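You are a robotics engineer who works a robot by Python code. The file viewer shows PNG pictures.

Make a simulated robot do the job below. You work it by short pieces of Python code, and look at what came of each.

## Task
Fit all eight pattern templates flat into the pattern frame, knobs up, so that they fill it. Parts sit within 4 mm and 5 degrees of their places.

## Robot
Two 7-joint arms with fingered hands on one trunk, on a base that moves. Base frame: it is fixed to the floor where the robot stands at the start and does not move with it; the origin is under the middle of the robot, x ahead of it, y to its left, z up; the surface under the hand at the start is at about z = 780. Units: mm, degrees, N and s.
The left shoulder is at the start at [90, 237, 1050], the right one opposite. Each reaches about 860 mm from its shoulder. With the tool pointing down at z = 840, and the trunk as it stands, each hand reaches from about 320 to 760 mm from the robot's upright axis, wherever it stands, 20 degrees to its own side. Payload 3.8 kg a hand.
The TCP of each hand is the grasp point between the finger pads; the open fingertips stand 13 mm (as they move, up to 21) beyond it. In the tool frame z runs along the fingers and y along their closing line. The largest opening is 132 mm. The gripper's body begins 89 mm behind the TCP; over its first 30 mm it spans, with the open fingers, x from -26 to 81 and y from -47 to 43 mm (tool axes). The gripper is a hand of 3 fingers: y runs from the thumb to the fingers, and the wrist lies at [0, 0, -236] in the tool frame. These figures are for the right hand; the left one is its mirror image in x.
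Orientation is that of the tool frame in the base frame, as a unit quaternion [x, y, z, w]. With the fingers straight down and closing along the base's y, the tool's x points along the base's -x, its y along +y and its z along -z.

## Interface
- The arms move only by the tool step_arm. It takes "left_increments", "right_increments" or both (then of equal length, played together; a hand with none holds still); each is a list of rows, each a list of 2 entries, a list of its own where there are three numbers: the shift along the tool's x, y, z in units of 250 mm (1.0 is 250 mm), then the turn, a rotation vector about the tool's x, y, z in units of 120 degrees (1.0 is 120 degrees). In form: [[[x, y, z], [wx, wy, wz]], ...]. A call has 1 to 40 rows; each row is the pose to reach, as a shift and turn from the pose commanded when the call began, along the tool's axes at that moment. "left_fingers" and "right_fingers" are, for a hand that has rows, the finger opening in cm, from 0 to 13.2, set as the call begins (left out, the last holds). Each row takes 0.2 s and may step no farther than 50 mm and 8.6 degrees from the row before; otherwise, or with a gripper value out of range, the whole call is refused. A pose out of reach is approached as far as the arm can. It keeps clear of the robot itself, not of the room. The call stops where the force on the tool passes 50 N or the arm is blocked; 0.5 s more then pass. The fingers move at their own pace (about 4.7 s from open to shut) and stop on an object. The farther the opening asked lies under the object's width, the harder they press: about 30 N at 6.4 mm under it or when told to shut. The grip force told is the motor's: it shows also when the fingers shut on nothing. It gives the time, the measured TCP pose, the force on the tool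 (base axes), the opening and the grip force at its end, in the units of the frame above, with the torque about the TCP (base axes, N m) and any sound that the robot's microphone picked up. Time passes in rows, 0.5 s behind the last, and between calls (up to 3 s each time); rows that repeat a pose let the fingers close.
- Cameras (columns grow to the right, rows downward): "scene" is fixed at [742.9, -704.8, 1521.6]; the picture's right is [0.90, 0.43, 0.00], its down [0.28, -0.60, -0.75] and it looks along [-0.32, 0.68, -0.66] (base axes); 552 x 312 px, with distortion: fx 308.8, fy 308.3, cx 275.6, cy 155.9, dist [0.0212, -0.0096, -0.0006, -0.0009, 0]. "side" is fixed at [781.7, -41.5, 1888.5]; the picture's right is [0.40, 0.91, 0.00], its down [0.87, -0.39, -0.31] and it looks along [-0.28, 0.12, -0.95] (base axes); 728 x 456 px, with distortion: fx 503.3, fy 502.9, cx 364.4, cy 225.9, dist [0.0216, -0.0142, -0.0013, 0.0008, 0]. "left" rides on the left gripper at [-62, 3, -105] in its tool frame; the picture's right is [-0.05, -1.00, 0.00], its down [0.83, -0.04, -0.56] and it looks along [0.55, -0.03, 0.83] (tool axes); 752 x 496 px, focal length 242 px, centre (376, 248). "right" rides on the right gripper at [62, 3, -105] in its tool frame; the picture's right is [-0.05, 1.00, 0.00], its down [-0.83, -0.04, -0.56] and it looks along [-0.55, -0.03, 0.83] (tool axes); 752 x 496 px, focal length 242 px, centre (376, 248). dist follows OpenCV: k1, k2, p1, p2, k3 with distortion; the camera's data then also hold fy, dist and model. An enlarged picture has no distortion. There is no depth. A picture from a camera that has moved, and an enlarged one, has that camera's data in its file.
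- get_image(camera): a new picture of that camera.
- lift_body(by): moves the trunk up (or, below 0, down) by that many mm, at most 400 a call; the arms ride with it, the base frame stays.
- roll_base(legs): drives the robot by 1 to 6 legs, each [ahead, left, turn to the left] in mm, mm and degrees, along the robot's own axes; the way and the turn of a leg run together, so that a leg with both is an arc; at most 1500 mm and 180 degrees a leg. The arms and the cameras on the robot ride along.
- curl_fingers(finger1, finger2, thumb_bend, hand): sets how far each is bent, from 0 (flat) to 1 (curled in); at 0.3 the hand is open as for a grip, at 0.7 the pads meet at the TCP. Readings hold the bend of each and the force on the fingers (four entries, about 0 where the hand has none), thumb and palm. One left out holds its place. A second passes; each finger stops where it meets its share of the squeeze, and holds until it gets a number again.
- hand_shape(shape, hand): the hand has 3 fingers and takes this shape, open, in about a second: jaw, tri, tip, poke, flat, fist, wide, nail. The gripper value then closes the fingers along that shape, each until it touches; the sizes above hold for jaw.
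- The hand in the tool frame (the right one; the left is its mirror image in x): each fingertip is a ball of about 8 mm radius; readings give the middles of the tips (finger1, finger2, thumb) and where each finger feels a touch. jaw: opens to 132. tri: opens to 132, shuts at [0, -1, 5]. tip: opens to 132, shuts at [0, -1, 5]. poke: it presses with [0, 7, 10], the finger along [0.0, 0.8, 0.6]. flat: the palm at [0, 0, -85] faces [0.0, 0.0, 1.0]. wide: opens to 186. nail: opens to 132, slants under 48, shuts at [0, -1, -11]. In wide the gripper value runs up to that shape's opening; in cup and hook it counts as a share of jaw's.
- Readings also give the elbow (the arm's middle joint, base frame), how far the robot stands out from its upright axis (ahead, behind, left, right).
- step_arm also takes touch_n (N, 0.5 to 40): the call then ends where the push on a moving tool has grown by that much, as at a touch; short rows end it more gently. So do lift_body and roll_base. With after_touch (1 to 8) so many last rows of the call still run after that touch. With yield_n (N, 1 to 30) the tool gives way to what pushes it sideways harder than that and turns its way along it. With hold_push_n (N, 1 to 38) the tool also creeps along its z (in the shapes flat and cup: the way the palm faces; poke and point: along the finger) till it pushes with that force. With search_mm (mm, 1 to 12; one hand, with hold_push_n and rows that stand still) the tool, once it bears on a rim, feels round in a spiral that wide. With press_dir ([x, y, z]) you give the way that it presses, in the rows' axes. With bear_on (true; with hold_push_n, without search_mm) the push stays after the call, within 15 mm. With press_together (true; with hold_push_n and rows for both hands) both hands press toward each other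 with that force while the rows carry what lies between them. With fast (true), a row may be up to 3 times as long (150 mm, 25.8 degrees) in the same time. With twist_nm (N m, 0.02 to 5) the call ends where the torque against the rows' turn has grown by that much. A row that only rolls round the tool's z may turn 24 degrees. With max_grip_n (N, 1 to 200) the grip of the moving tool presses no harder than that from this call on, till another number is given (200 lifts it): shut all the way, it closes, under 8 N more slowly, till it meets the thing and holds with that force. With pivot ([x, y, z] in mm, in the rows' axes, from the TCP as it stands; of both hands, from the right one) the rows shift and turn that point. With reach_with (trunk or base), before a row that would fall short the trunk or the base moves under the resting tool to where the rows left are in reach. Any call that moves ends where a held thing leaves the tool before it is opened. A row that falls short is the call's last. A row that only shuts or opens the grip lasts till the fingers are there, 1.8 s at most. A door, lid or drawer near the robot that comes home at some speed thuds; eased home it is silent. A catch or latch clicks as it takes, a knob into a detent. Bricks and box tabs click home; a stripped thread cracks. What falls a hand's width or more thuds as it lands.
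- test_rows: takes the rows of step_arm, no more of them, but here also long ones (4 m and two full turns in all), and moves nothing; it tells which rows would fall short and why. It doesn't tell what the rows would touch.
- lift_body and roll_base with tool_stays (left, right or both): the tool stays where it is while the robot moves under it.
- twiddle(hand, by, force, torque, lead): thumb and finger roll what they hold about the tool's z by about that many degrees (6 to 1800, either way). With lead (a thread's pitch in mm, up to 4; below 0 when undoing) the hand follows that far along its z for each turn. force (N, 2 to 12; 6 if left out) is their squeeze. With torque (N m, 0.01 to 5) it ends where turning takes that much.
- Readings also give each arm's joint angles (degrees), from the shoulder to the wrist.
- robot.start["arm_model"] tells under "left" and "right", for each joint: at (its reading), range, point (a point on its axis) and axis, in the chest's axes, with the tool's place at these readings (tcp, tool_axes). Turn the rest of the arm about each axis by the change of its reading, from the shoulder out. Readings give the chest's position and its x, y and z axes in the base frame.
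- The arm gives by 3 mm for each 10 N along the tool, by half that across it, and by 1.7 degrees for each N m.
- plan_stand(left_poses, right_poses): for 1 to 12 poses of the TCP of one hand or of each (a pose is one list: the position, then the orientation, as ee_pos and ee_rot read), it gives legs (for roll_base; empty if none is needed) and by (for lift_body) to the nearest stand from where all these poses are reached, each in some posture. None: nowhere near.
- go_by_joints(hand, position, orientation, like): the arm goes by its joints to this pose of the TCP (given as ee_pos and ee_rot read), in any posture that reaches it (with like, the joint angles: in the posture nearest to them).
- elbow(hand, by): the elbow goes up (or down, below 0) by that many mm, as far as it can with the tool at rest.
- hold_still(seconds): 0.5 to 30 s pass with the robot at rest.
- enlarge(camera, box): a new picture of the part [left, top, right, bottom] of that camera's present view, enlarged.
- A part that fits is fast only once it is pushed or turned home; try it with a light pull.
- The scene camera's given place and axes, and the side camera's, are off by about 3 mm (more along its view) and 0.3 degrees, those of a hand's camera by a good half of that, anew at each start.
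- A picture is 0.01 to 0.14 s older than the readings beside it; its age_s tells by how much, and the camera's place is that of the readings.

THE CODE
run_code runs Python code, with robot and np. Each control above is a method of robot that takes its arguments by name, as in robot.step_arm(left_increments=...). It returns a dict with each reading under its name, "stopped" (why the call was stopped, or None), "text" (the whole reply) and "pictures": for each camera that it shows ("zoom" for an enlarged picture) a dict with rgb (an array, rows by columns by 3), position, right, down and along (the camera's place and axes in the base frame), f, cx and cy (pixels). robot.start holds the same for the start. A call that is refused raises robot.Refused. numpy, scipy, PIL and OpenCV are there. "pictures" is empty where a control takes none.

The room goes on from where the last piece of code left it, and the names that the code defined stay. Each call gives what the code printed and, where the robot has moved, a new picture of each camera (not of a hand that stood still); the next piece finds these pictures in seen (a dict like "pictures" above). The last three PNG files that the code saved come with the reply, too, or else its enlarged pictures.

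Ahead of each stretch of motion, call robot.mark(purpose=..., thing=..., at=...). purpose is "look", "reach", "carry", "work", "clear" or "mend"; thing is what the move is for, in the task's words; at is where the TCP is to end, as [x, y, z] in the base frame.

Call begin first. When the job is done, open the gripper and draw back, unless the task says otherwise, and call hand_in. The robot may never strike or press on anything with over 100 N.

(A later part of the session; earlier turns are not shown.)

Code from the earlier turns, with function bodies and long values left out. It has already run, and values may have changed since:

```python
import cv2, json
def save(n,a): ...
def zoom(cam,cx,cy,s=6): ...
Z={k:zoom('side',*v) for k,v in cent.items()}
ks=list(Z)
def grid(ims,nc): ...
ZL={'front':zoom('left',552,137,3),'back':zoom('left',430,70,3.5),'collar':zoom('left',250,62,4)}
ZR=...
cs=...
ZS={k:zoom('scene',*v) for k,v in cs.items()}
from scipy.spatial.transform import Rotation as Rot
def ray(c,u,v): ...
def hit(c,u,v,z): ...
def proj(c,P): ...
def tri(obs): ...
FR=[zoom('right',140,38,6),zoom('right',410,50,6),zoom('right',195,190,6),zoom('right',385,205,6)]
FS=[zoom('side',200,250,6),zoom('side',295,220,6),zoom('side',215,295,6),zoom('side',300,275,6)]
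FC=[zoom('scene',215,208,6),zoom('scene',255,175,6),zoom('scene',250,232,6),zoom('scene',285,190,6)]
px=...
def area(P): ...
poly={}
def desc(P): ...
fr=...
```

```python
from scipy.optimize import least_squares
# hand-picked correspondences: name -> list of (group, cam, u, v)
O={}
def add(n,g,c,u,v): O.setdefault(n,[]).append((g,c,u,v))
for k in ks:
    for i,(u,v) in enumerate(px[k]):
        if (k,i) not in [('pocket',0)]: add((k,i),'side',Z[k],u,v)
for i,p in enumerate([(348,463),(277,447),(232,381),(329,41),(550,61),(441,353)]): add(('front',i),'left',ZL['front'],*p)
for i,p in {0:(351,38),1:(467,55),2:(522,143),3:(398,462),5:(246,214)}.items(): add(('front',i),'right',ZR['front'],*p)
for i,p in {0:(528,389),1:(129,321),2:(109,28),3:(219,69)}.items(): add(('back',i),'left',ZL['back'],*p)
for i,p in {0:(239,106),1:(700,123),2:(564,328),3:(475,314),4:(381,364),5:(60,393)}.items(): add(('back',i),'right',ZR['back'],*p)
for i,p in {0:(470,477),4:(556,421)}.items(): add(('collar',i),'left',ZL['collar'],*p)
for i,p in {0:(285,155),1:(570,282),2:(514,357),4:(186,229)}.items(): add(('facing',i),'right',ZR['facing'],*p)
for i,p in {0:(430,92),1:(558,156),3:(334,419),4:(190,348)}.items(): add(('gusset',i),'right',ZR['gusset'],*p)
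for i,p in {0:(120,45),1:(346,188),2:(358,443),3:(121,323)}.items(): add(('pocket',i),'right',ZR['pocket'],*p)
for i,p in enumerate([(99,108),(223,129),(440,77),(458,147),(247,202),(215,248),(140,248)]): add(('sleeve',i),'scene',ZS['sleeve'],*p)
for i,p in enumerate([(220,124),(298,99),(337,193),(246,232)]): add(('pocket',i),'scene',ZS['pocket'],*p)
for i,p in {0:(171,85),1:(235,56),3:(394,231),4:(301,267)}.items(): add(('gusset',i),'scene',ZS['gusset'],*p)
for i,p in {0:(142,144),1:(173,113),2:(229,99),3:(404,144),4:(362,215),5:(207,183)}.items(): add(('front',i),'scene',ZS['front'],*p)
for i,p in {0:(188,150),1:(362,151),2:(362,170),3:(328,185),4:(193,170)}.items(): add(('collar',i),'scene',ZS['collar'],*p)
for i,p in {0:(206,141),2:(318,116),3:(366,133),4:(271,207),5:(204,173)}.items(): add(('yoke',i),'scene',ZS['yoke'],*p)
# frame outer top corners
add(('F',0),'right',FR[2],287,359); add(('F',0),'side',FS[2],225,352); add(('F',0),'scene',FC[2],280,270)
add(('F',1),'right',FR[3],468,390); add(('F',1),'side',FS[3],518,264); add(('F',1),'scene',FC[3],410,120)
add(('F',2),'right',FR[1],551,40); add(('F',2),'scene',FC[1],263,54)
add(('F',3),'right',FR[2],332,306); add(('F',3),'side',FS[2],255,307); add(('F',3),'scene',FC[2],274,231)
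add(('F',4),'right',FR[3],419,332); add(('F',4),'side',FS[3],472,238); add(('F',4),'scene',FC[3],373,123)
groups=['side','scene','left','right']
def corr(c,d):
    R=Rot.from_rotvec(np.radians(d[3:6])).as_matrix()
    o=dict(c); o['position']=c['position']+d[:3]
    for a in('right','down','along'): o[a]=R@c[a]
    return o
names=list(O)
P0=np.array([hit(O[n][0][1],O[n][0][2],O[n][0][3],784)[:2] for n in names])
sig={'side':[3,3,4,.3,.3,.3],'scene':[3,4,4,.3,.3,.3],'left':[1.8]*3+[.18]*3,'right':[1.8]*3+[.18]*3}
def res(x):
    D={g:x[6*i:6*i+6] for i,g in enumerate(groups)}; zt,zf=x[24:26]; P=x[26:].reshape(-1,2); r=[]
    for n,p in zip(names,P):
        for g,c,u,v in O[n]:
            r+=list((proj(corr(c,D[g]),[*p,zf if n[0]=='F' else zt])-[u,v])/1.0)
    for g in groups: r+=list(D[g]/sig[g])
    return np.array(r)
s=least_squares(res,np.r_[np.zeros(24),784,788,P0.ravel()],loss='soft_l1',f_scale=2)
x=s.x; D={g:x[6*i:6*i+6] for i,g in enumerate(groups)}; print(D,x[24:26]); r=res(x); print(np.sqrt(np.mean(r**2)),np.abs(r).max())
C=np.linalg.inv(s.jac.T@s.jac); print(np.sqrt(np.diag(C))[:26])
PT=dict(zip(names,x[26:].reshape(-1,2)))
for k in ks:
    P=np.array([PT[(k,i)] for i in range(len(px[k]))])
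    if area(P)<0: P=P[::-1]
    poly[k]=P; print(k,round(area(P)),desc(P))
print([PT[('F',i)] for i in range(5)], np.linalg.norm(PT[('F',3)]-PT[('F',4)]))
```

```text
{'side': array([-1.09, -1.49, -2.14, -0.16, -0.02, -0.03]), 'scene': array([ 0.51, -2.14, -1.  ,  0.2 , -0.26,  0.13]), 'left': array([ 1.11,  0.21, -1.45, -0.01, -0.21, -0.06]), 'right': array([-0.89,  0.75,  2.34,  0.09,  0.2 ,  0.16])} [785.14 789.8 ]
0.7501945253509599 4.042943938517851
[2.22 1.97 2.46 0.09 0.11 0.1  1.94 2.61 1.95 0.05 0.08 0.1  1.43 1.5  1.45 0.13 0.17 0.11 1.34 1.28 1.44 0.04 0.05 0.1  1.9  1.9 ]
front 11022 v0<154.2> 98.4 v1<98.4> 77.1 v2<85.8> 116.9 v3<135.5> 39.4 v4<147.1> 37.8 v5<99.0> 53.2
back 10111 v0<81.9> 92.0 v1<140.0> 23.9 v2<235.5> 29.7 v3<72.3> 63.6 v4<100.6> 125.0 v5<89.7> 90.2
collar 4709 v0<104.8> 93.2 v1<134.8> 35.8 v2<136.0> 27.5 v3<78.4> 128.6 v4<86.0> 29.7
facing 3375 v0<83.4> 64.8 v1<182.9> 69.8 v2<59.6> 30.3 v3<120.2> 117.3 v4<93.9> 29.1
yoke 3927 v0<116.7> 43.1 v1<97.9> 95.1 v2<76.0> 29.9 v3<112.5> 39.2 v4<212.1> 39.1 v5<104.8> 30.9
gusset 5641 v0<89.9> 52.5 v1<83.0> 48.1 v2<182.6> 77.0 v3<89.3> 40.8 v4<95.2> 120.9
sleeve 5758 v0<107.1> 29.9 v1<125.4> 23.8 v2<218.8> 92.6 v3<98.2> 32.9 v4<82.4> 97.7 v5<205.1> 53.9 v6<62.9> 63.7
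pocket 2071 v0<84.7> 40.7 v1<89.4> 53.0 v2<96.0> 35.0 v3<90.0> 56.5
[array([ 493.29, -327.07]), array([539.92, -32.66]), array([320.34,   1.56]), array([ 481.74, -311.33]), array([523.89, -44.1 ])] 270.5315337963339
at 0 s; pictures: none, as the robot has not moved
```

```python
from scipy.ndimage import map_coordinates, gaussian_filter1d
def samp(img,pts):
    return np.stack([map_coordinates(img[...,i].astype(float),[pts[...,1],pts[...,0]],order=1,mode='nearest') for i in range(3)],-1)
hue={}
for k in ks:
    P=poly[k]; c=corr(Z[k],D['side']); m=np.zeros(c['rgb'].shape[:2],np.uint8)
    cv2.fillPoly(m,[proj(c,np.c_[P,np.full(len(P),785)]).astype(np.int32)],1)
    col=np.median(c['rgb'][m>0],0); hue[k]=cv2.cvtColor(np.uint8([[col]]),cv2.COLOR_RGB2HSV)[0,0]; print(k,col,hue[k])
def overlay(c,polys,sc=1):
    im=np.ascontiguousarray(c['rgb']).astype(np.uint8).copy()
    if sc!=1: im=cv2.resize(im,None,fx=sc,fy=sc,interpolation=cv2.INTER_CUBIC)
    for P,col in polys:
        q=(proj(c,P)+0.5)*sc-0.5
        cv2.polylines(im,[np.round(q*16).astype(np.int32)],True,col,1,cv2.LINE_AA,4)
    return im
def at(P,z): return np.c_[P,np.full(len(P),z)]
# thickness from side faces
c=corr(ZR['pocket'],D['right'])
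for (t,b) in [((358,443),(383,441)),((346,188),(373,191)),((120,45),(154,49))]:
    p=hit(c,*t,785.1); zs=np.linspace(770,785,301); e=[np.linalg.norm(proj(c,[p[0],p[1],z])-b) for z in zs]; print('bottom',zs[np.argmin(e)],min(e))
c=corr(FR[0],D['right'])
p=hit(c,271,73,789.8); zs=np.linspace(770,790,401); e=[np.linalg.norm(proj(c,[p[0],p[1],z])-(294,80)) for z in zs]; print('floor',zs[np.argmin(e)],min(e))
print(tri([(corr(ZL['front'],D['left']),389,279),(corr(ZR['front'],D['right']),381,303),(corr(Z['front'],D['side']),356,207),(corr(ZS['front'],D['scene']),277,130)]))
a=cv2.resize(ZR['pocket']['rgb'][180:330,70:300],None,fx=4,fy=4,interpolation=cv2.INTER_CUBIC)
b=cv2.resize(ZR['gusset']['rgb'][235:345,300:430],None,fx=5,fy=5,interpolation=cv2.INTER_CUBIC)
save('a.png',grid([a,b],2))
c=corr(Z['front'],D['side'])
save('b.png',cv2.resize(c['rgb'][300:430,300:560],None,fx=5,fy=5,interpolation=cv2.INTER_CUBIC))
```

```text
front [ 58. 122.  62.] [ 62 134 122]
back [ 45.  76. 157.] [112 182 157]
collar [191.  46.  43.] [  1 198 191]
facing [202. 116. 139.] [172 109 202]
yoke [184.  85.  32.] [ 10 211 184]
gusset [ 76.  49. 114.] [132 145 114]
sleeve [186. 150.  32.] [ 23 211 186]
pocket [ 45. 124. 128.] [ 91 165 128]
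bottom 779.7 0.32077551632395523
bottom 779.85 0.9420809798463815
bottom 779.65 1.0285268276705997
floor 785.75 0.2170485614711331
(array([472.76, 168.7 , 801.13]), [0.6, 1.0, 0.9, 1.3])
at 0 s; pictures: a.png, b.png
```

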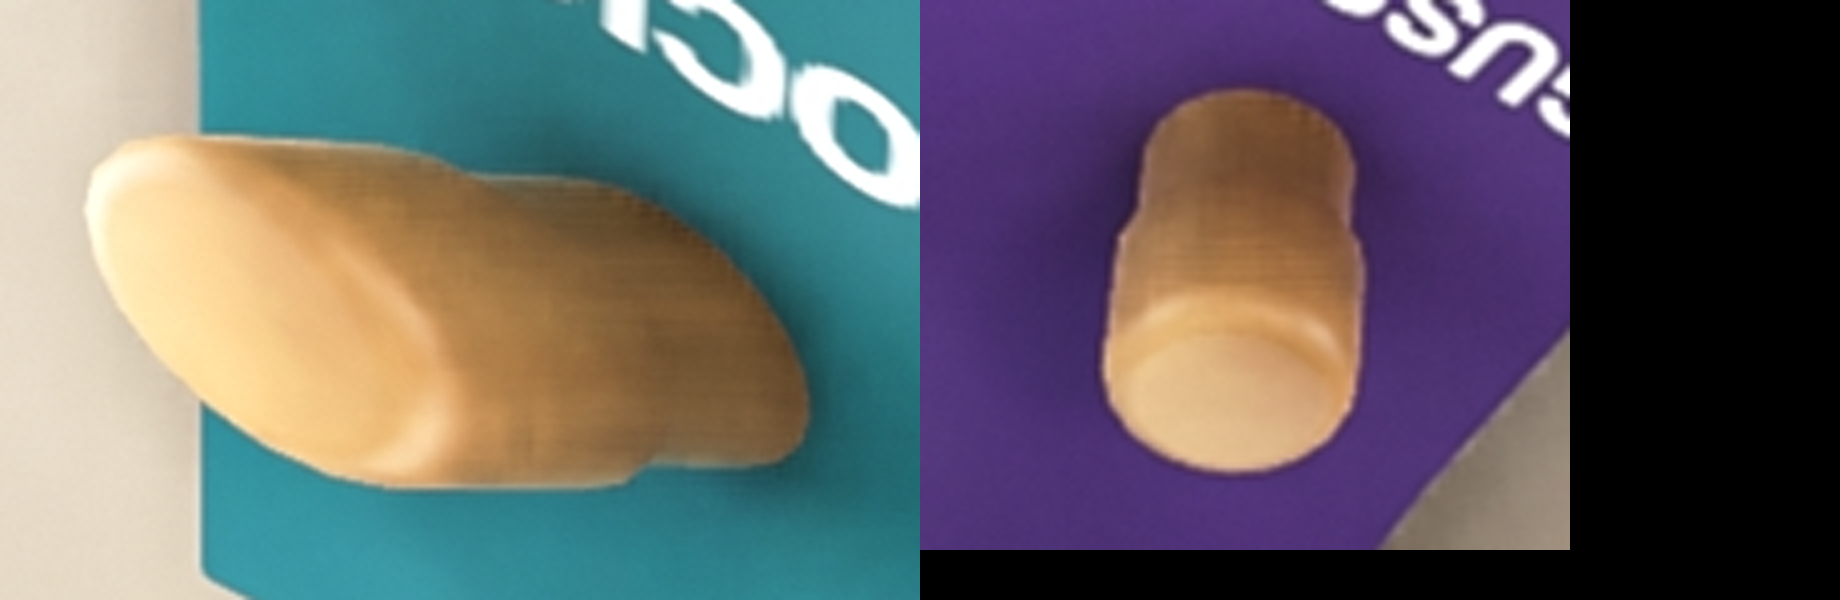

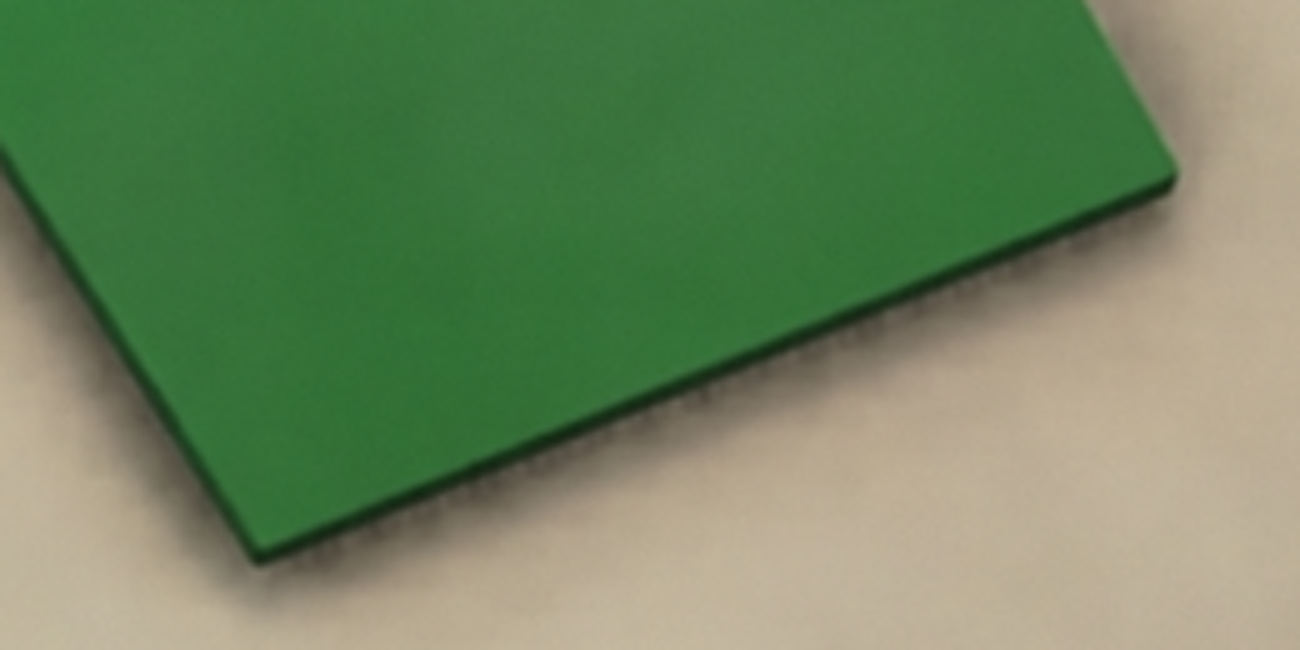

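```python
def edge_obs(c,P,zt,zb,rng=4,step=10,mode='sil',ming=6,margin=2.0):
    """returns rows (edge idx, isbottom, u, v)"""
    out=[]; H,W=c['rgb'].shape[:2]; n=len(P)
    ss=np.arange(-rng-2,rng+2.01,0.25)
    for i in range(n):
        a,b=P[i],P[(i+1)%n]; L=np.linalg.norm(b-a); t=(b-a)/L; nn=np.array([t[1],-t[0]])
        bot=(nn@(c['position'][:2]-a)>0) and mode=='sil'
        z=zb if bot else zt
        if min((np.r_[a,z]-c['position'])@c['along'],(np.r_[b,z]-c['position'])@c['along'])<5: continue
        qa,qb=proj(c,[*(a+t*margin),z]),proj(c,[*(b-t*margin),z]); l=np.linalg.norm(qb-qa); ti=(qb-qa)/l; ni=np.array([ti[1],-ti[0]])
        m=max(2,int(l/step)); q=qa+np.linspace(0,1,m)[:,None]*(qb-qa)
        q=q[(q[:,0]>10)&(q[:,0]<W-10)&(q[:,1]>10)&(q[:,1]<H-10)]
        if not len(q): continue
        pts=q[:,None,None,:]+ss[None,:,None,None]*ni+np.arange(-2,3)[None,None,:,None]*ti
        pr=samp(c['rgb'],pts).mean(2)
        g=np.linalg.norm(gaussian_filter1d(pr,2.5,axis=1,order=1),axis=-1)*4
        for j in range(len(q)):
            k=8+np.argmax(g[j,8:-8])
            if k in(8,len(ss)-9) or g[j,k]<ming: continue
            d=0.5*(g[j,k-1]-g[j,k+1])/(g[j,k-1]-2*g[j,k]+g[j,k+1])
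            out.append((i,bot,*(q[j]+ni*(ss[k]+d*0.25))))
    return np.array(out).reshape(-1,4)
def edge_res(c,P,zt,zb,ob):
    i=ob[:,0].astype(int); z=np.where(ob[:,1]>0,zb,zt)
    qa=proj(c,np.c_[P[i],z]); qb=proj(c,np.c_[P[(i+1)%len(P)],z]); t=qb-qa; t/=np.linalg.norm(t,axis=1)[:,None]
    d=ob[:,2:4]-qa
    return d[:,0]*t[:,1]-d[:,1]*t[:,0]
views=[('side',k,Z[k]) for k in ks]+[('scene',k,ZS[k]) for k in ks]+[('left',k,ZL[k]) for k in ZL]+[('right',k,ZR[k]) for k in ZR]
zt,zb=785.1,779.8
for it in range(2):
    EO=[edge_obs(corr(c,D[g]),poly[k],zt,zb,rng=4 if it==0 else 2.5) for g,k,c in views]
    def unpack(x):
        Dd={g:x[6*i:6*i+6] for i,g in enumerate(groups)}; o=26; pp={}
        for k in ks: n=len(poly[k]); pp[k]=x[o:o+2*n].reshape(-1,2); o+=2*n
        return Dd,x[24],x[25],pp
    def res(x):
        Dd,a,b,pp=unpack(x)
        return np.concatenate([edge_res(corr(c,Dd[g]),pp[k],a,b,ob)/1.0 for (g,k,c),ob in zip(views,EO)]+[Dd[g]/sig[g]*0.5 for g in groups for _ in range(4)])
    s=least_squares(res,np.concatenate([D[g] for g in groups]+[[zt,zb]]+[poly[k].ravel() for k in ks]),loss='soft_l1',f_scale=0.6)
    D,zt,zb,poly=unpack(s.x)
print(D,zt,zb)
for (g,k,c),ob in zip(views,EO):
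    r=edge_res(corr(c,D[g]),poly[k],zt,zb,ob); print(g,k,np.array([np.median(r[ob[:,0]==i]) if (ob[:,0]==i).any() else 0 for i in range(len(poly[k]))]))
for k in ks: print(k,round(area(poly[k])),desc(poly[k]))
```

```text
{'side': array([ 6.38, -4.55, -4.71,  0.01,  0.42, -0.06]), 'scene': array([-0.61, -1.67, -1.6 ,  0.23, -0.26,  0.14]), 'left': array([ 0.72, -0.04, -0.76,  0.12, -0.02,  0.02]), 'right': array([-2.36,  1.78,  2.77,  0.08,  0.2 ,  0.16])} 785.4376023885704 779.8059898732691
side front [-0.14 -0.14 -0.11 -0.    0.3  -0.3 ]
side back [-1.35 -0.58  0.58  0.64  0.95 -0.25]
side collar [ 0.24 -0.01 -0.14 -0.08 -0.18]
side facing [ 0.78  0.7   1.33 -0.44  1.5 ]
side yoke [0.14 0.02 0.04 0.13 0.06 0.01]
side gusset [-0.    0.78 -0.32  0.9   0.05]
side sleeve [ 0.23 -0.44  0.22  0.4   0.31  0.65  0.03]
side pocket [ 2.23  0.12 -0.57 -0.07]
scene front [-0.05 -0.02 -0.09  0.11  0.43  0.14]
scene back [-0.33 -0.12  0.43 -0.06  0.02  0.22]
scene collar [-0.17 -0.14  0.29  0.14 -0.06]
scene facing [-0.78 -0.83 -0.18 -0.84 -0.12]
scene yoke [-0.72 -0.69 -0.22 -0.51 -0.29 -0.03]
scene gusset [-0.41 -0.1   0.17 -0.16 -0.14]
scene sleeve [-0.34  2.21 -0.5  -1.29 -0.4  -0.72 -0.07]
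scene pocket [-0.13 -0.08 -0.1  -0.  ]
left front [ 0.03  0.02  0.01 -0.07  0.36 -0.03]
left back [ 0.   -0.08 -0.22 -0.27 -0.1  -0.07]
left collar [-0.02  0.    0.    0.06  0.44]
right front [ 0.16  0.54  0.09 -0.02 -0.34  0.18]
right back [ 0.14  0.41  0.64  0.12 -0.16  0.18]
right facing [-0.41 -0.5  -0.63  0.66 -0.79]
right gusset [ 0.16 -0.28 -0.03 -0.43 -0.02]
right pocket [-0.08 -0.02  0.07 -0.01]
front 11083 v0<154.7> 98.8 v1<98.0> 76.9 v2<86.2> 117.7 v3<134.8> 39.4 v4<148.1> 37.8 v5<98.1> 53.9
back 10187 v0<81.4> 92.3 v1<140.5> 24.2 v2<235.7> 29.7 v3<71.9> 64.1 v4<100.4> 125.2 v5<90.1> 90.7
collar 4757 v0<104.6> 93.5 v1<135.1> 36.1 v2<135.4> 27.4 v3<78.9> 129.1 v4<86.0> 30.1
facing 3264 v0<81.1> 74.8 v1<182.1> 60.5 v2<59.2> 28.9 v3<121.0> 117.1 v4<96.5> 28.3
yoke 3853 v0<116.8> 43.4 v1<97.6> 94.3 v2<75.0> 29.4 v3<113.9> 38.3 v4<212.0> 39.3 v5<104.7> 30.1
gusset 5661 v0<90.0> 52.5 v1<82.5> 41.1 v2<183.3> 84.2 v3<88.7> 41.3 v4<95.4> 120.8
sleeve 5678 v0<107.9> 28.8 v1<124.4> 23.4 v2<219.6> 93.0 v3<98.7> 32.8 v4<81.9> 96.9 v5<203.9> 53.7 v6<63.7> 62.7
pocket 2086 v0<84.5> 40.9 v1<89.4> 53.3 v2<96.0> 35.1 v3<90.0> 56.9
at 0 s; pictures: none, as the robot has not moved
```

```python
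from scipy.signal import find_peaks
def top_obs(c,P,zt,th=5.3,rng=4,step=8,margin=2.0,minw=3.5,key=None,out_ok=None):
    out=[]; H,W=c['rgb'].shape[:2]; n=len(P); ss=np.arange(-rng-3,rng+3.01,0.25)
    P3=P if P.shape[1]==3 else at(P,zt)
    for i in range(n):
        a,b=P3[i],P3[(i+1)%n]; L=np.linalg.norm(b-a); t=(b-a)/L; nn=np.array([t[1],-t[0],0])
        X=a+np.arange(margin,L-margin,0.25)[:,None]*t
        X=X[(X-c['position'])@c['along']>10]
        if len(X)<2: continue
        q=proj(c,X); ok=(q[:,0]>rng+6)&(q[:,0]<W-rng-6)&(q[:,1]>rng+6)&(q[:,1]<H-rng-6); X=X[ok]; q=q[ok]
        if len(X)<2: continue
        l=np.linalg.norm(q-q[0],axis=1); ti=(q[-1]-q[0])/l[-1]; ni=np.array([ti[1],-ti[0]])
        if ni@(proj(c,X[0]+nn)-q[0])<0: ni=-ni
        _,idx=np.unique((l/step).astype(int),return_index=True); X=X[idx]; q=q[idx]
        w=(proj(c,X-[0,0,th])-q)@ni
        pts=q[:,None,None,:]+ss[None,:,None,None]*ni+np.arange(-3,4)[None,None,:,None]*ti
        pr=samp(c['rgb'],pts).mean(2)
        gv=gaussian_filter1d(pr,2.0,axis=1,order=1,mode='nearest')*4
        for j in range(len(q)):
            if 0.3<w[j]<minw: continue
            inner=pr[j,:6].mean(0)
            if key is not None:
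                h=cv2.cvtColor(np.uint8([[inner]]),cv2.COLOR_RGB2HSV)[0,0].astype(int)
                if abs((h[0]-int(hue[key][0])+90)%180-90)>7 or h[1]<0.6*hue[key][1]: continue
            if w[j]>0.3: g=-(gv[j]@inner)/np.linalg.norm(inner)
            else: g=np.linalg.norm(gv[j],axis=-1)
            pk,_=find_peaks(g,height=max(4,0.45*g.max()))
            pk=[p for p in pk if abs(ss[p])<=rng]
            if not pk: continue
            k=pk[0]; d=0.5*(g[k-1]-g[k+1])/(g[k-1]-2*g[k]+g[k+1])
            out.append((i,0,*(q[j]+ni*(ss[k]+d*0.25))))
    return np.array(out).reshape(-1,4)
LN={'pocket':['1','2','3','A'],'gusset':['B','4','5','2','1'],'facing':['3','2','5','6','7'],'yoke':['5','4','10','9','8','6'],
'front':['11','12','7','6','8','9'],'sleeve':['16','15','14','13','12','11','9'],'back':['13','14','15','16','17','E'],'collar':['10','C','D','17','16','9']}
def nodes(y):
    W,H=y[0],y[1]
    N={'A':(0,0),'B':(W,0),'C':(W,y[2]),'D':(y[3],H),'E':(0,H),'1':(y[4],0),'3':(0,y[5]),'4':(W,y[6]),'7':(0,y[7]),'10':(W,y[8]),'12':(0,y[9]),'13':(0,y[10]),'17':(y[11],H)}
    for i,n in enumerate(['2','5','6','8','9','11','14','15','16']): N[n]=(y[12+2*i],y[13+2*i])
    return N
def inset(P,g):
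    e=np.roll(P,-1,0)-P; e/=np.linalg.norm(e,axis=1)[:,None]; n=np.c_[-e[:,1],e[:,0]]; m=np.roll(n,1,0)
    return P+g*(n+m)/(1+(n*m).sum(1))[:,None]
def R2(a): a=np.radians(a); return np.array([[np.cos(a),-np.sin(a)],[np.sin(a),np.cos(a)]])
def tf(P,p): return P@R2(p[2]).T+p[:2]
def rigid(A,B):
    a=A-A.mean(0); b=B-B.mean(0); th=np.degrees(np.arctan2((a[:,0]*b[:,1]-a[:,1]*b[:,0]).sum(),(a*b).sum()))
    return np.r_[B.mean(0)-R2(th)@A.mean(0),th]
y0=np.array([180,270,245,154,58,36,53.5,66,150,144,178,126, 54,42, 137,48, 118,74, 143,104,149,143, 98,158, 93,193,108,212,137,206],float)
def shapes(y,g):
    N=nodes(y); return {k:inset(np.array([N[n] for n in LN[k]],float),g) for k in ks}
S=shapes(y0,0.6); pose={}
for k in ks:
    A=S[k] if k!='collar' else S[k][[0,1,2,3,5]]
    pose[k]=rigid(A,poly[k])
def r0(x):
    S=shapes(x[:30],x[30]); r=[]
    for i,k in enumerate(ks):
        A=S[k] if k!='collar' else S[k][[0,1,2,3,5]]
        d=tf(A,x[31+3*i:34+3*i])-poly[k]
        if k=='facing': d[1]*=0
        if k=='gusset': d[2]*=0
        r+=list(d.ravel())
    return np.array(r)
s=least_squares(r0,np.concatenate([y0,[0.6]]+[pose[k] for k in ks])); print(s.x[:31],np.abs(s.fun).max())
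xl=s.x.copy()
D={'side':np.array([-1.09,-1.49,-2.14,-0.16,-0.02,-0.03]),'scene':np.array([0.51,-2.14,-1.,0.2,-0.26,0.13]),'left':np.array([1.11,0.21,-1.45,-0.01,-0.21,-0.06]),'right':np.array([-0.89,0.75,2.34,0.09,0.2,0.16])}
zt=785.1
x=np.concatenate([xl]+[D[g] for g in groups]+[[zt]])
def unp(x):
    S=shapes(x[:30],x[30]); pose={k:x[31+3*i:34+3*i] for i,k in enumerate(ks)}
    return S,pose,{g:x[55+6*i:61+6*i] for i,g in enumerate(groups)},x[79]
for it in range(3):
    S,pose,D,zt=unp(x)
    EO=[top_obs(corr(c,D[g]),tf(S[k],pose[k]),zt,rng=5 if it==0 else 3,key=k) for g,k,c in views]
    def res(x):
        S,pose,Dd,a=unp(x)
        return np.concatenate([edge_res(corr(c,Dd[g]),tf(S[k],pose[k]),a,a,ob) for (g,k,c),ob in zip(views,EO)]+[Dd[g]/sig[g]*0.25 for g in groups for _ in range(16)])
    s=least_squares(res,x,loss='soft_l1',f_scale=0.5); x=s.x
S,pose,D,zt=unp(x); XL=x.copy()
print(x[:31]); print(D,zt); print(pose)
for (g,k,c),ob in zip(views,EO):
    r=edge_res(corr(c,D[g]),tf(S[k],pose[k]),zt,zt,ob); print(g,k,np.array([np.median(r[ob[:,0]==i]) if (ob[:,0]==i).any() else np.nan for i in range(len(S[k]))]))
```

```text
[180.73 271.64 245.44 154.97  58.53  36.25  54.7   65.94 150.96 144.45 179.04 126.42  54.35  42.51 136.36  49.18 118.62  74.59 144.63 104.82 150.29 143.12
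  97.6  158.64  92.62 193.09 108.47 210.83 138.31 206.9    0.82] 0.6074997095279855
[181.02 272.85 245.76 153.96  58.59  36.64  54.42  67.2  151.36 145.58 180.21 126.58  54.51  42.48 136.72  48.67 118.5   75.06 144.81 105.35 150.76 143.39
  98.57 159.62  92.44 194.36 108.39 212.18 138.65 208.23   0.75]
{'side': array([-0.78, -1.82, -2.  , -0.14,  0.  , -0.02]), 'scene': array([ 0.34, -2.69, -1.55,  0.23, -0.26,  0.15]), 'left': array([ 1.78, -0.12, -1.35,  0.13,  0.03,  0.01]), 'right': array([-1.57,  1.35,  2.34,  0.08,  0.22,  0.14])} 784.6440958019185
{'front': array([544.83, 280.55, 179.02]), 'back': array([772.7 , 240.56,  84.81]), 'collar': array([304.45, 595.61, -75.44]), 'facing': array([692.79, 287.24,  59.96]), 'yoke': array([490.59, 143.9 , -22.08]), 'gusset': array([557.29, -44.93, -40.63]), 'sleeve': array([ 592.55, -142.77, -147.93]), 'pocket': array([ 310.66, -390.44,  -41.47])}
side front [ nan  nan 0.05 0.02 0.08  nan]
side back [  nan  0.   -0.09  0.58  0.06   nan]
side collar [ 0.19  0.04   nan -0.09 -0.05  0.06]
side facing [  nan   nan -0.07 -0.02   nan]
side yoke [  nan   nan  0.03 -0.21 -0.07 -0.1 ]
side gusset [0.32  nan  nan 0.41 0.  ]
side sleeve [-0.18   nan -0.     nan   nan   nan  0.04]
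side pocket [  nan  0.15 -0.43  0.06]
scene front [-0.02   nan -0.03  0.02  0.14 -0.04]
scene back [  nan  0.05  0.04 -0.11 -0.17  0.15]
scene collar [-0.07 -0.23  0.87  0.02  0.08   nan]
scene facing [ 0.02  0.25 -0.12 -0.06  0.11]
scene yoke [ 0.03 -0.23  0.23  0.04  0.1    nan]
scene gusset [-0.1   0.03 -0.06  0.08  0.  ]
scene sleeve [ 0.06   nan  0.08  0.08  0.03 -0.06   nan]
scene pocket [-0.05  0.17 -0.02  0.07]
left front [ 0.01 -0.21 -0.25   nan  0.08 -0.06]
left back [  nan -0.14 -0.13 -0.27 -0.14 -0.23]
left collar [-0.06   nan   nan  0.19 -0.02   nan]
right front [ 0.04  0.24  0.21  0.03 -0.25 -0.03]
right back [0.04 0.22 0.24 0.19 0.14 0.38]
right facing [-0.32  0.15 -0.08  0.02 -0.09]
right gusset [-0.18  0.15 -0.13 -0.14 -0.05]
right pocket [ 0.06 -0.17  0.08 -0.07]
at 0 s; pictures: none, as the robot has not moved
```

```python
def frame_poly(f): 
    W,H,c1,c2=f[3:7]
    return tf(np.array([(0,0),(W,0),(W,c1),(c2,H),(0,H)],float),f[:3])
def frame_obs(c,P,ztop,zfl,rng=5,step=8,margin=4):
    out=[]; H,W=c['rgb'].shape[:2]; n=len(P); ss=np.arange(-rng-3,rng+3.01,0.25)
    for i in range(n):
        a,b=P[i],P[(i+1)%n]; L=np.linalg.norm(b-a); t=(b-a)/L; nn=np.array([t[1],-t[0]])
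        bot=nn@(c['position'][:2]-a)<0; z=zfl if bot else ztop
        X=at(a+np.arange(margin,L-margin,0.25)[:,None]*t,z); X=X[(X-c['position'])@c['along']>10]
        if len(X)<2: continue
        q=proj(c,X); ok=(q[:,0]>rng+6)&(q[:,0]<W-rng-6)&(q[:,1]>rng+6)&(q[:,1]<H-rng-6); X=X[ok]; q=q[ok]
        if len(X)<2: continue
        l=np.linalg.norm(q-q[0],axis=1); ti=(q[-1]-q[0])/l[-1]; ni=np.array([ti[1],-ti[0]])
        if ni@(proj(c,X[0]+[*nn,0])-q[0])<0: ni=-ni
        _,idx=np.unique((l/step).astype(int),return_index=True); q=q[idx]
        pr=samp(c['rgb'],q[:,None,None,:]+ss[None,:,None,None]*ni+np.arange(-3,4)[None,None,:,None]*ti).mean(2)
        g=-gaussian_filter1d(pr.mean(-1),2.0,axis=1,order=1,mode='nearest')*4
        for j in range(len(q)):
            inn=pr[j,:6].mean(0); ou=pr[j,-6:].mean(0)
            if inn.min()<120 or inn.max()-inn.min()>45 or not(ou[0]>1.15*ou[1] and ou[1]>=0.95*ou[2] and ou[0]<2.6*ou[1] and ou[0]<190): continue
            k=12+np.argmax(g[j,12:-12])
            if k in(12,len(ss)-13) or g[j,k]<10: continue
            d=0.5*(g[j,k-1]-g[j,k+1])/(g[j,k-1]-2*g[j,k]+g[j,k+1])
            out.append((i,bot,*(q[j]+ni*(ss[k]+d*0.25))))
    return np.array(out).reshape(-1,4)
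FL=[zoom('left',690,215,6),zoom('left',700,160,6)]
fv=[('right',c) for c in FR]+[('side',c) for c in FS]+[('scene',c) for c in FC]+[('left',c) for c in FL]
a=hit(corr(FR[0],D['right']),294,80,785.2)[:2]; b=hit(corr(FR[2],D['right']),341,300,785.2)[:2]
f=np.array([*a,np.degrees(np.arctan2(*(b-a)[::-1])),180.5,272,245.7,154,788.8,785.2]); print(f)
for it in range(3):
    FO=[frame_obs(corr(c,D[g]),frame_poly(f),f[7],f[8],rng=9 if it==0 else 4) for g,c in fv]
    s=least_squares(lambda f:np.concatenate([edge_res(corr(c,D[g]),frame_poly(f),f[7],f[8],ob) for (g,c),ob in zip(fv,FO)]),f,loss='soft_l1',f_scale=0.5); f=s.x
print(f)
for (g,c),ob in zip(fv,FO):
    r=edge_res(corr(c,D[g]),frame_poly(f),f[7],f[8],ob); print(g,np.array([np.median(r[ob[:,0]==i]) if (ob[:,0]==i).any() else np.nan for i in range(5)]))
# knobs: silhouettes
KN={'front':(356,207),'back':(366,203),'collar':(374,221),'facing':(367,221),'yoke':(313,225),'gusset':(366,226),'sleeve':(238,202),'pocket':(345,220)}
knob={k:hit(corr(Z[k],D['side']),*KN[k],801.5)[:2] for k in ks}; print(knob)
def circ(p,r,z): a=np.linspace(0,2*np.pi,40,endpoint=False); return np.c_[p[0]+r*np.cos(a),p[1]+r*np.sin(a),np.full(40,z)]
def crop(c,P,half=60):
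    q=proj(c,P).astype(int); l=max(0,q[0]-half); t=max(0,q[1]-half); o=dict(c); o['rgb']=c['rgb'][t:t+2*half,l:l+2*half]; o['cx']=c['cx']-l; o['cy']=c['cy']-t; return o
ims=[]
for g,k,c in views:
    if g=='scene': continue
    cc=crop(corr(c,D[g]),[*knob[k],793],100 if g!='side' else 50)
    ims.append(overlay(cc,[(circ(knob[k],7,801.5),(255,255,255)),(circ(knob[k],6,zt),(0,255,255))],2 if g!='side' else 4))
save('a.png',grid(ims,4))
```

```text
[ 302.83 -283.74   -8.96  180.5   272.    245.7   154.    788.8   785.2 ]
[ 302.37 -283.54   -8.96  181.35  271.3   244.95  155.07  789.61  785.25]
right [-0.1    nan   nan   nan -0.18]
right [  nan   nan   nan  0.33 -0.03]
right [ 0.12 -0.11   nan   nan   nan]
right [  nan -0.15  0.01 -1.29   nan]
side [0.17  nan  nan  nan 0.34]
side [ nan  nan  nan 0.35 0.44]
side [0.12 0.13  nan  nan  nan]
side [ nan 0.26 0.04 0.41  nan]
scene [-0.35   nan   nan   nan  0.14]
scene [  nan -0.37  0.   -0.05  0.38]
scene [-0.05  0.13   nan   nan  0.13]
scene [  nan -0.3  -0.08 -0.23  0.21]
left [ nan  nan  nan 0.27 0.22]
left [  nan   nan -0.22 -0.21   nan]
{'front': array([473.12, 168.14]), 'back': array([547.68, 322.37]), 'collar': array([550.15, 495.26]), 'facing': array([675.76, 369.67]), 'yoke': array([663.68, 157.49]), 'gusset': array([ 665.39, -105.09]), 'sleeve': array([ 590.61, -358.19]), 'pocket': array([ 346.26, -394.53])}
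at 0 s; pictures: a.png
```

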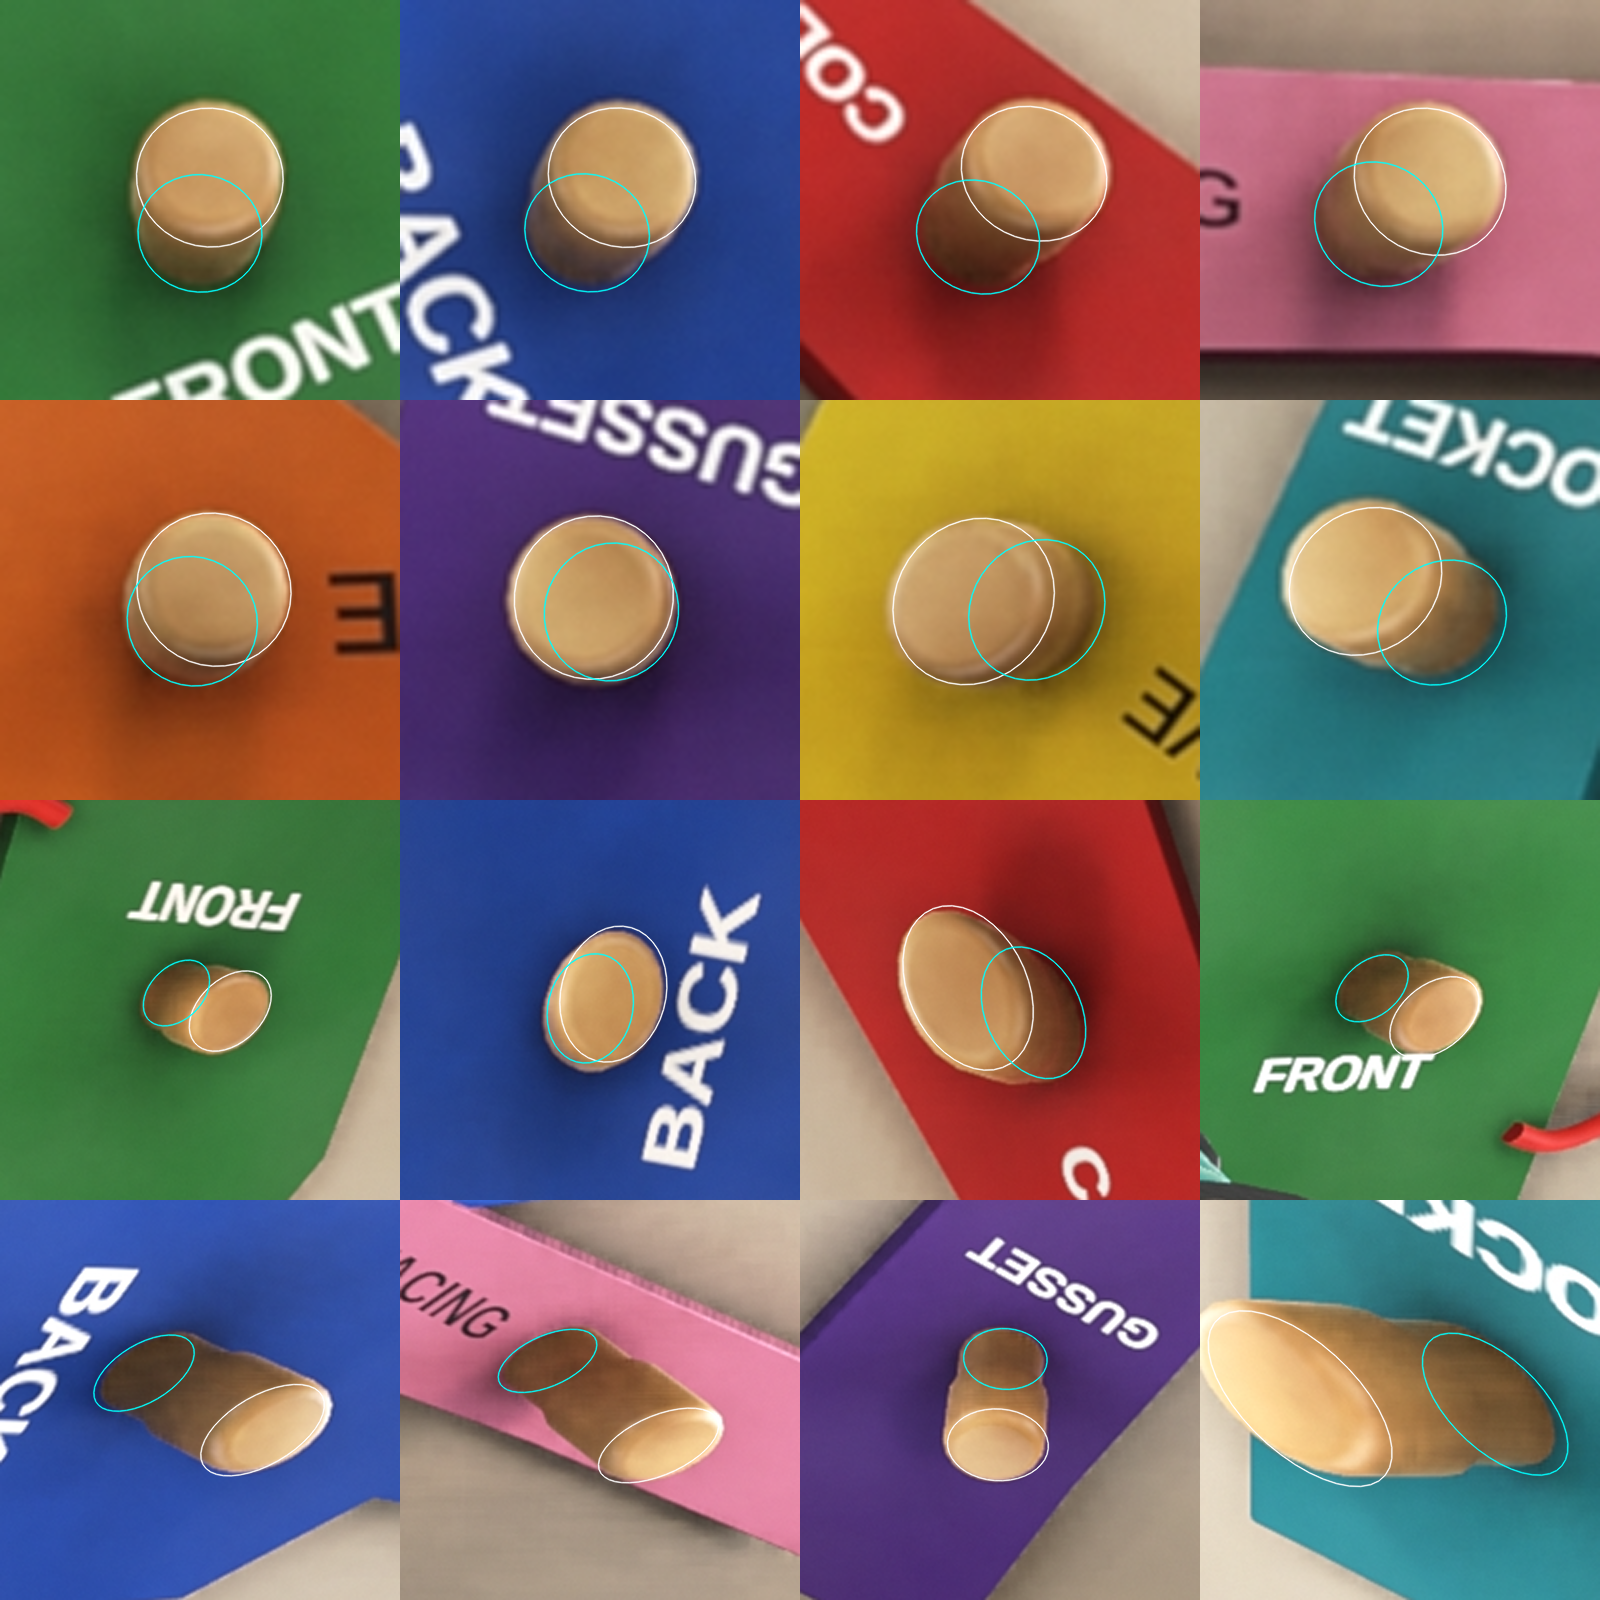

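```python
free=[i for i in range(80) if i not in(0,1)]
x=XL.copy(); x[0],x[1]=180.1,270.1
def res2(z):
    xx=x.copy(); xx[free]=z[:-1]; S,pose,Dd,a=unp(xx)
    return np.concatenate([edge_res(corr(c,Dd[g]),tf(S[k],pose[k]),a,a,ob)-z[-1] for (g,k,c),ob in zip(views,EO)]+[Dd[g]/sig[g]*0.25 for g in groups for _ in range(16)])
s=least_squares(res2,np.r_[x[free],0],loss='soft_l1',f_scale=0.5); x[free]=s.x[:-1]; print(s.x[-1],s.cost,x[:31])
S,pose,D,zt=unp(x); XL2=x.copy(); print(D,zt)
for it in range(2):
    FO=[frame_obs(corr(c,D[g]),frame_poly(f),f[7],f[8],rng=5) for g,c in fv]
    f=least_squares(lambda f:np.concatenate([edge_res(corr(c,D[g]),frame_poly(f),f[7],f[8],ob) for (g,c),ob in zip(fv,FO)]),f,loss='soft_l1',f_scale=0.5).x
print(f)
knob={k:hit(corr(Z[k],D['side']),KN[k][0]-0.4,KN[k][1]-0.4,zt+17)[:2] for k in ks}
G=np.r_[tf(np.array([(f[3]-180.1)/2,(f[4]-270.1)/2]),f[:3]),f[2]]
kl={k:R2(-pose[k][2])@(knob[k]-pose[k][:2]) for k in ks}
goal={k:tf(kl[k],G) for k in ks}
for k in ks: print(k,knob[k],kl[k],goal[k],round(G[2]-pose[k][2],1),[(j,int(np.linalg.norm(kl[j]-kl[k])),int(np.degrees(np.arctan2(*(goal[j]-goal[k])[::-1])))) for j in ks if j!=k and np.linalg.norm(kl[j]-kl[k])<65])
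im=np.full((640,900,3),255,np.uint8)
P2=lambda P: np.c_[860-3*P[:,1],590-3*P[:,0]].astype(np.int32)
for k in ks:
    col=cv2.cvtColor(np.uint8([[hue[k]]]),cv2.COLOR_HSV2RGB)[0,0]
    cv2.fillPoly(im,[P2(S[k])],tuple(map(int,col))); cv2.circle(im,tuple(map(int,P2(kl[k][None])[0])),21,(220,180,120),-1)
save('a.png',im)
def Rtool(yaw): return Rot.from_euler('z',yaw,degrees=True)*Rot.from_quat([0,1,0,0])
for k in ks:
    for h in('left','right'):
        rot=G[2]-pose[k][2]
        ps=[[*knob[k],803,*Rtool(-rot/2).as_quat()],[*goal[k],808,*Rtool(rot/2).as_quat()]]
        r=robot.plan_stand(**{h+'_poses':[list(map(float,p)) for p in ps]}); print(k,h,r['text'].replace('\n',' | ')[:200])
```

```text
0.04994018669295472 59.99504626252321 [180.1  270.1  243.96 153.96  58.01  36.06  53.78  65.99 149.88 143.91 177.95 126.33  53.99  41.87 136.07  48.1  118.29  73.88 144.53 104.1  150.39 141.88
  98.42 157.99  92.23 192.08 108.23 209.97 138.33 206.04   0.4 ]
{'side': array([-0.01, -2.56, -0.49, -0.11,  0.02, -0.03]), 'scene': array([ 0.76, -4.47, -1.01,  0.24, -0.26,  0.15]), 'left': array([ 1.66,  0.6 , -1.56,  0.16,  0.03,  0.  ]), 'right': array([-2.04,  1.09,  1.97,  0.09,  0.22,  0.15])} 783.5429777480374
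[ 301.74 -284.25   -8.96  181.75  271.9   245.5   155.43  788.44  784.18]
front [472.72 168.4 ] [ 69.77 112.3 ] [ 389.11 -183.44] -187.9 [('facing', 57, -106)]
back [547.48 323.03] [ 60.87 229.14] [398.52 -66.63] -93.8 []
collar [549.96 496.39] [158.31 210.63] [ 491.89 -100.1 ] 66.5 [('sleeve', 52, -152)]
facing [675.89 370.42] [62.46 55.19] [ 373.   -238.71] -68.9 [('front', 57, 73), ('pocket', 48, -142)]
yoke [663.76 157.69] [154.58  76.32] [ 467.27 -232.19] 13.1 [('gusset', 62, -132)]
gusset [ 665.45 -105.51] [120.43  24.27] [ 425.44 -278.28] 31.7 [('yoke', 62, 47)]
sleeve [ 590.49 -359.16] [116.12 179.56] [ 445.37 -124.22] 139.0 [('collar', 52, 27)]
pocket [ 345.56 -395.56] [29.02 20.07] [ 334.49 -268.19] 32.5 [('facing', 48, 37)]
front left legs: [[75.0, 0.0, 0.0]] | by: 0.0
front right legs: [[0.0, 75.0, 0.0]] | by: 0.0
back left legs: [[75.0, 0.0, 0.0]] | by: 0.0
back right legs: [[75.0, 225.0, 0.0]] | by: 0.0
collar left legs: [[0.0, 0.0, -15.0]] | by: 0.0
collar right legs: [[225.0, 300.0, 0.0]] | by: 0.0
facing left legs: [[150.0, -75.0, 0.0]] | by: 0.0
facing right legs: [[225.0, 300.0, 0.0]] | by: 0.0
yoke left legs: [[0.0, 0.0, -30.0]] | by: 0.0
yoke right legs: [[150.0, 150.0, 0.0]] | by: 0.0
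gusset left legs: [[150.0, -75.0, 0.0]] | by: 0.0
gusset right legs: [[75.0, 75.0, 0.0]] | by: 0.0
sleeve left legs: [[75.0, -150.0, 0.0], [0.0, 0.0, -30.0]] | by: 0.0
sleeve right legs: [[75.0, 0.0, 0.0]] | by: 0.0
pocket left legs: [[0.0, -225.0, 0.0]] | by: 0.0
pocket right legs: [] | by: 0.0
at 0 s; pictures: scene, side, a.png
```

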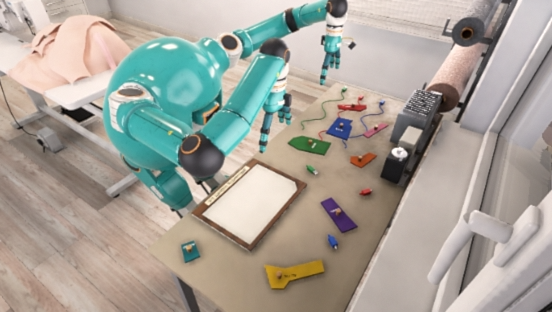

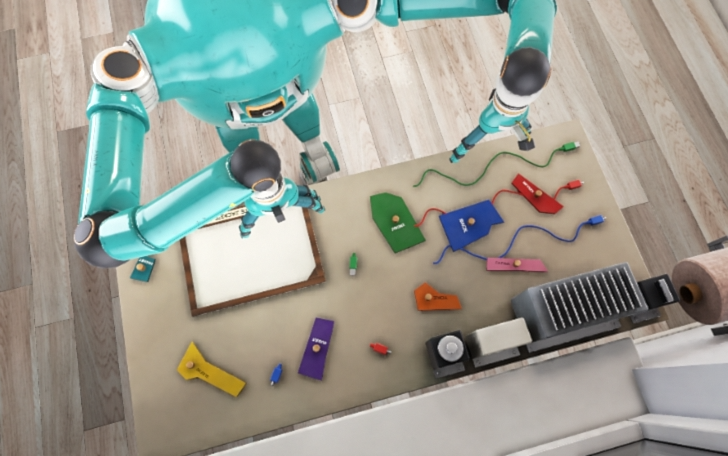

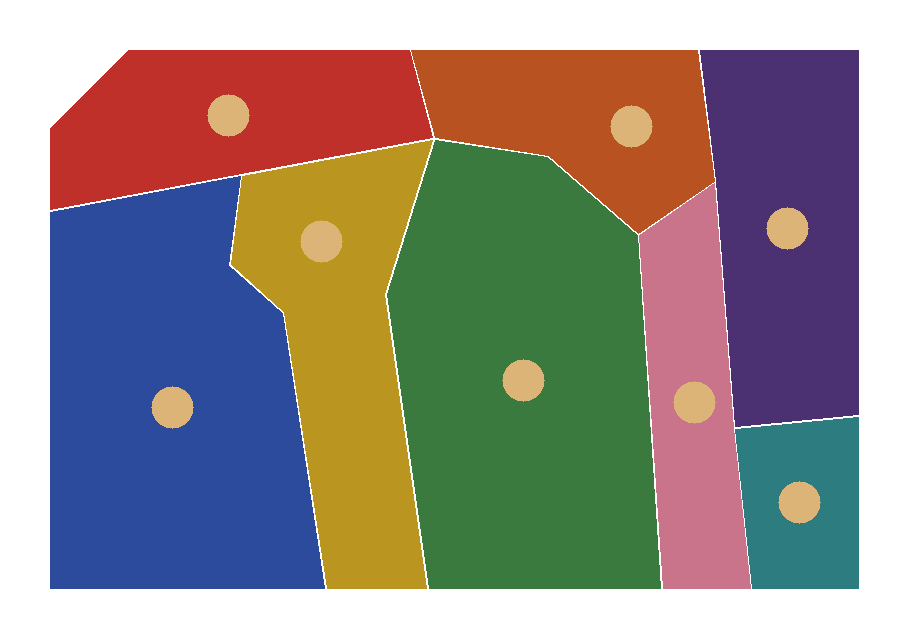

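```python
yN=np.round(XL2[:30]/2)*2; print(yN)
ST={'r':robot.start}
CMD={h:(np.array(robot.start[h+'_ee_pos'],float),Rot.from_quat(robot.start[h+'_ee_rot'])) for h in('left','right')}
def rows_for(h,poses):
    p0,R0=CMD[h]
    return [[list(map(float,R0.inv().apply(np.array(p)-p0)/250)),list(map(float,np.degrees((R0.inv()*R).as_rotvec())/120))] for p,R in poses]
def yaw_of(R): return (R*Rot.from_quat([0,1,0,0]).inv()).as_euler('zyx',degrees=True)[0]
def test(h,wps):
    ps=[]; p0,y0=CMD[h][0],yaw_of(CMD[h][1])
    for p,y in wps:
        n=max(1,int(np.ceil(abs(y-y0)/60)),int(np.linalg.norm(np.array(p)-p0)/200))
        for t in np.arange(1,n+1)/n: ps.append((p0+(np.array(p)-p0)*t,Rtool(y0+(y-y0)*t)))
        p0,y0=np.array(p),y
    r=robot.test_rows(**{h+'_increments':rows_for(h,ps)}); return len(ps),r['text']
ROT={k:G[2]-pose[k][2] for k in ks}
for k,h in [('pocket','right'),('gusset','right'),('sleeve','right'),('front','right'),('front','left'),('back','left'),('collar','left'),('yoke','left'),('facing','left')]:
    r=ROT[k]
    print(k,h,test(h,[([*knob[k],860],-r/2),([*knob[k],803],-r/2),([*knob[k],860],-r/2),([*goal[k],860],r/2),([*goal[k],808],r/2)]))
save('a.png',zoom('side',270,140,3)['rgb']); save('b.png',zoom('scene',180,190,3)['rgb']); save('c.png',zoom('left',540,310,2.5)['rgb'])
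```

```text
[180. 270. 244. 154.  58.  36.  54.  66. 150. 144. 178. 126.  54.  42. 136.  48. 118.  74. 144. 104. 150. 142.  98. 158.  92. 192. 108. 210. 138. 206.]
pocket right (5, 'every row is in reach\nright fingertips at the last pose, as now bent (base frame): [[303.0, -200.0, 804.0], [326.0, -193.0, 804.0], [357.0, -339.0, 805.0]]')
gusset right (5, 'every row is in reach\nright fingertips at the last pose, as now bent (base frame): [[395.0, -210.0, 804.0], [418.0, -203.0, 804.0], [447.0, -350.0, 805.0]]')
sleeve right (8, 'every row is in reach\nright fingertips at the last pose, as now bent (base frame): [[373.0, -109.0, 804.0], [381.0, -86.0, 804.0], [517.0, -150.0, 805.0]]')
front right (9, 'every row is in reach\nright fingertips at the last pose, as now bent (base frame): [[465.0, -176.0, 804.0], [463.0, -200.0, 804.0], [315.0, -178.0, 805.0]]')
front left (9, 'left hand would fall short: row 6, 7, 8, 9 (row 6: the arm would meet the other arm; short by 39.0 mm and 20.0 degrees; the last pose is in reach with the trunk moved by 50.0 mm; with reach_with the robot looks for a place from which the rows are in reach)\nleft fingertips at the last pose, as now bent (base frame): [[462.0, -200.0, 803.0], [464.0, -176.0, 803.0], [315.0, -178.0, 804.0]]')
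back left (6, 'left hand would fall short: row 5, 6 (row 5: the arm would meet the other arm; short by 101.0 mm and 23.0 degrees; the last pose is in reach with the trunk moved by 50.0 mm; with reach_with the robot looks for a place from which the rows are in reach)\nleft fingertips at the last pose, as now bent (base frame): [[461.0, -24.0, 803.0], [444.0, -7.0, 803.0], [344.0, -118.0, 804.0]]')
collar left (6, 'left hand would fall short: row 5, 6 (row 5: the arm would meet the other arm; short by 73.0 mm and 8.0 degrees; the last pose is in reach with the trunk moved by 50.0 mm; with reach_with the robot looks for a place from which the rows are in reach)\nleft fingertips at the last pose, as now bent (base frame): [[461.0, -31.0, 803.0], [441.0, -45.0, 803.0], [533.0, -162.0, 804.0]]')
yoke left (6, 'left hand would fall short: row 5, 6 (row 5: the arm would meet the other arm; short by 132.0 mm and 4.0 degrees; no clear posture reaches the last pose from here; it does with the base 100.0 mm ahead and 0.0 to the left; it does with the tool turned by [2.0, -15.0, 0.0] degrees about the base axes; with reach_with the robot looks for a place from which the rows are in reach)\nleft fingertips at the last pose, as now bent (base frame): [[471.0, -157.0, 803.0], [447.0, -160.0, 803.0], [476.0, -306.0, 804.0]]')
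facing left (7, 'left hand would fall short: row 5, 6, 7 (row 5: the arm would meet the other arm; short by 38.0 mm and 4.0 degrees; another posture of the arm reaches the last pose; with reach_with the robot looks for a place from which the rows are in reach)\nleft fingertips at the last pose, as now bent (base frame): [[425.0, -184.0, 803.0], [405.0, -171.0, 803.0], [331.0, -300.0, 804.0]]')
at 0 s; pictures: scene, side, a.png, b.png, c.png
```

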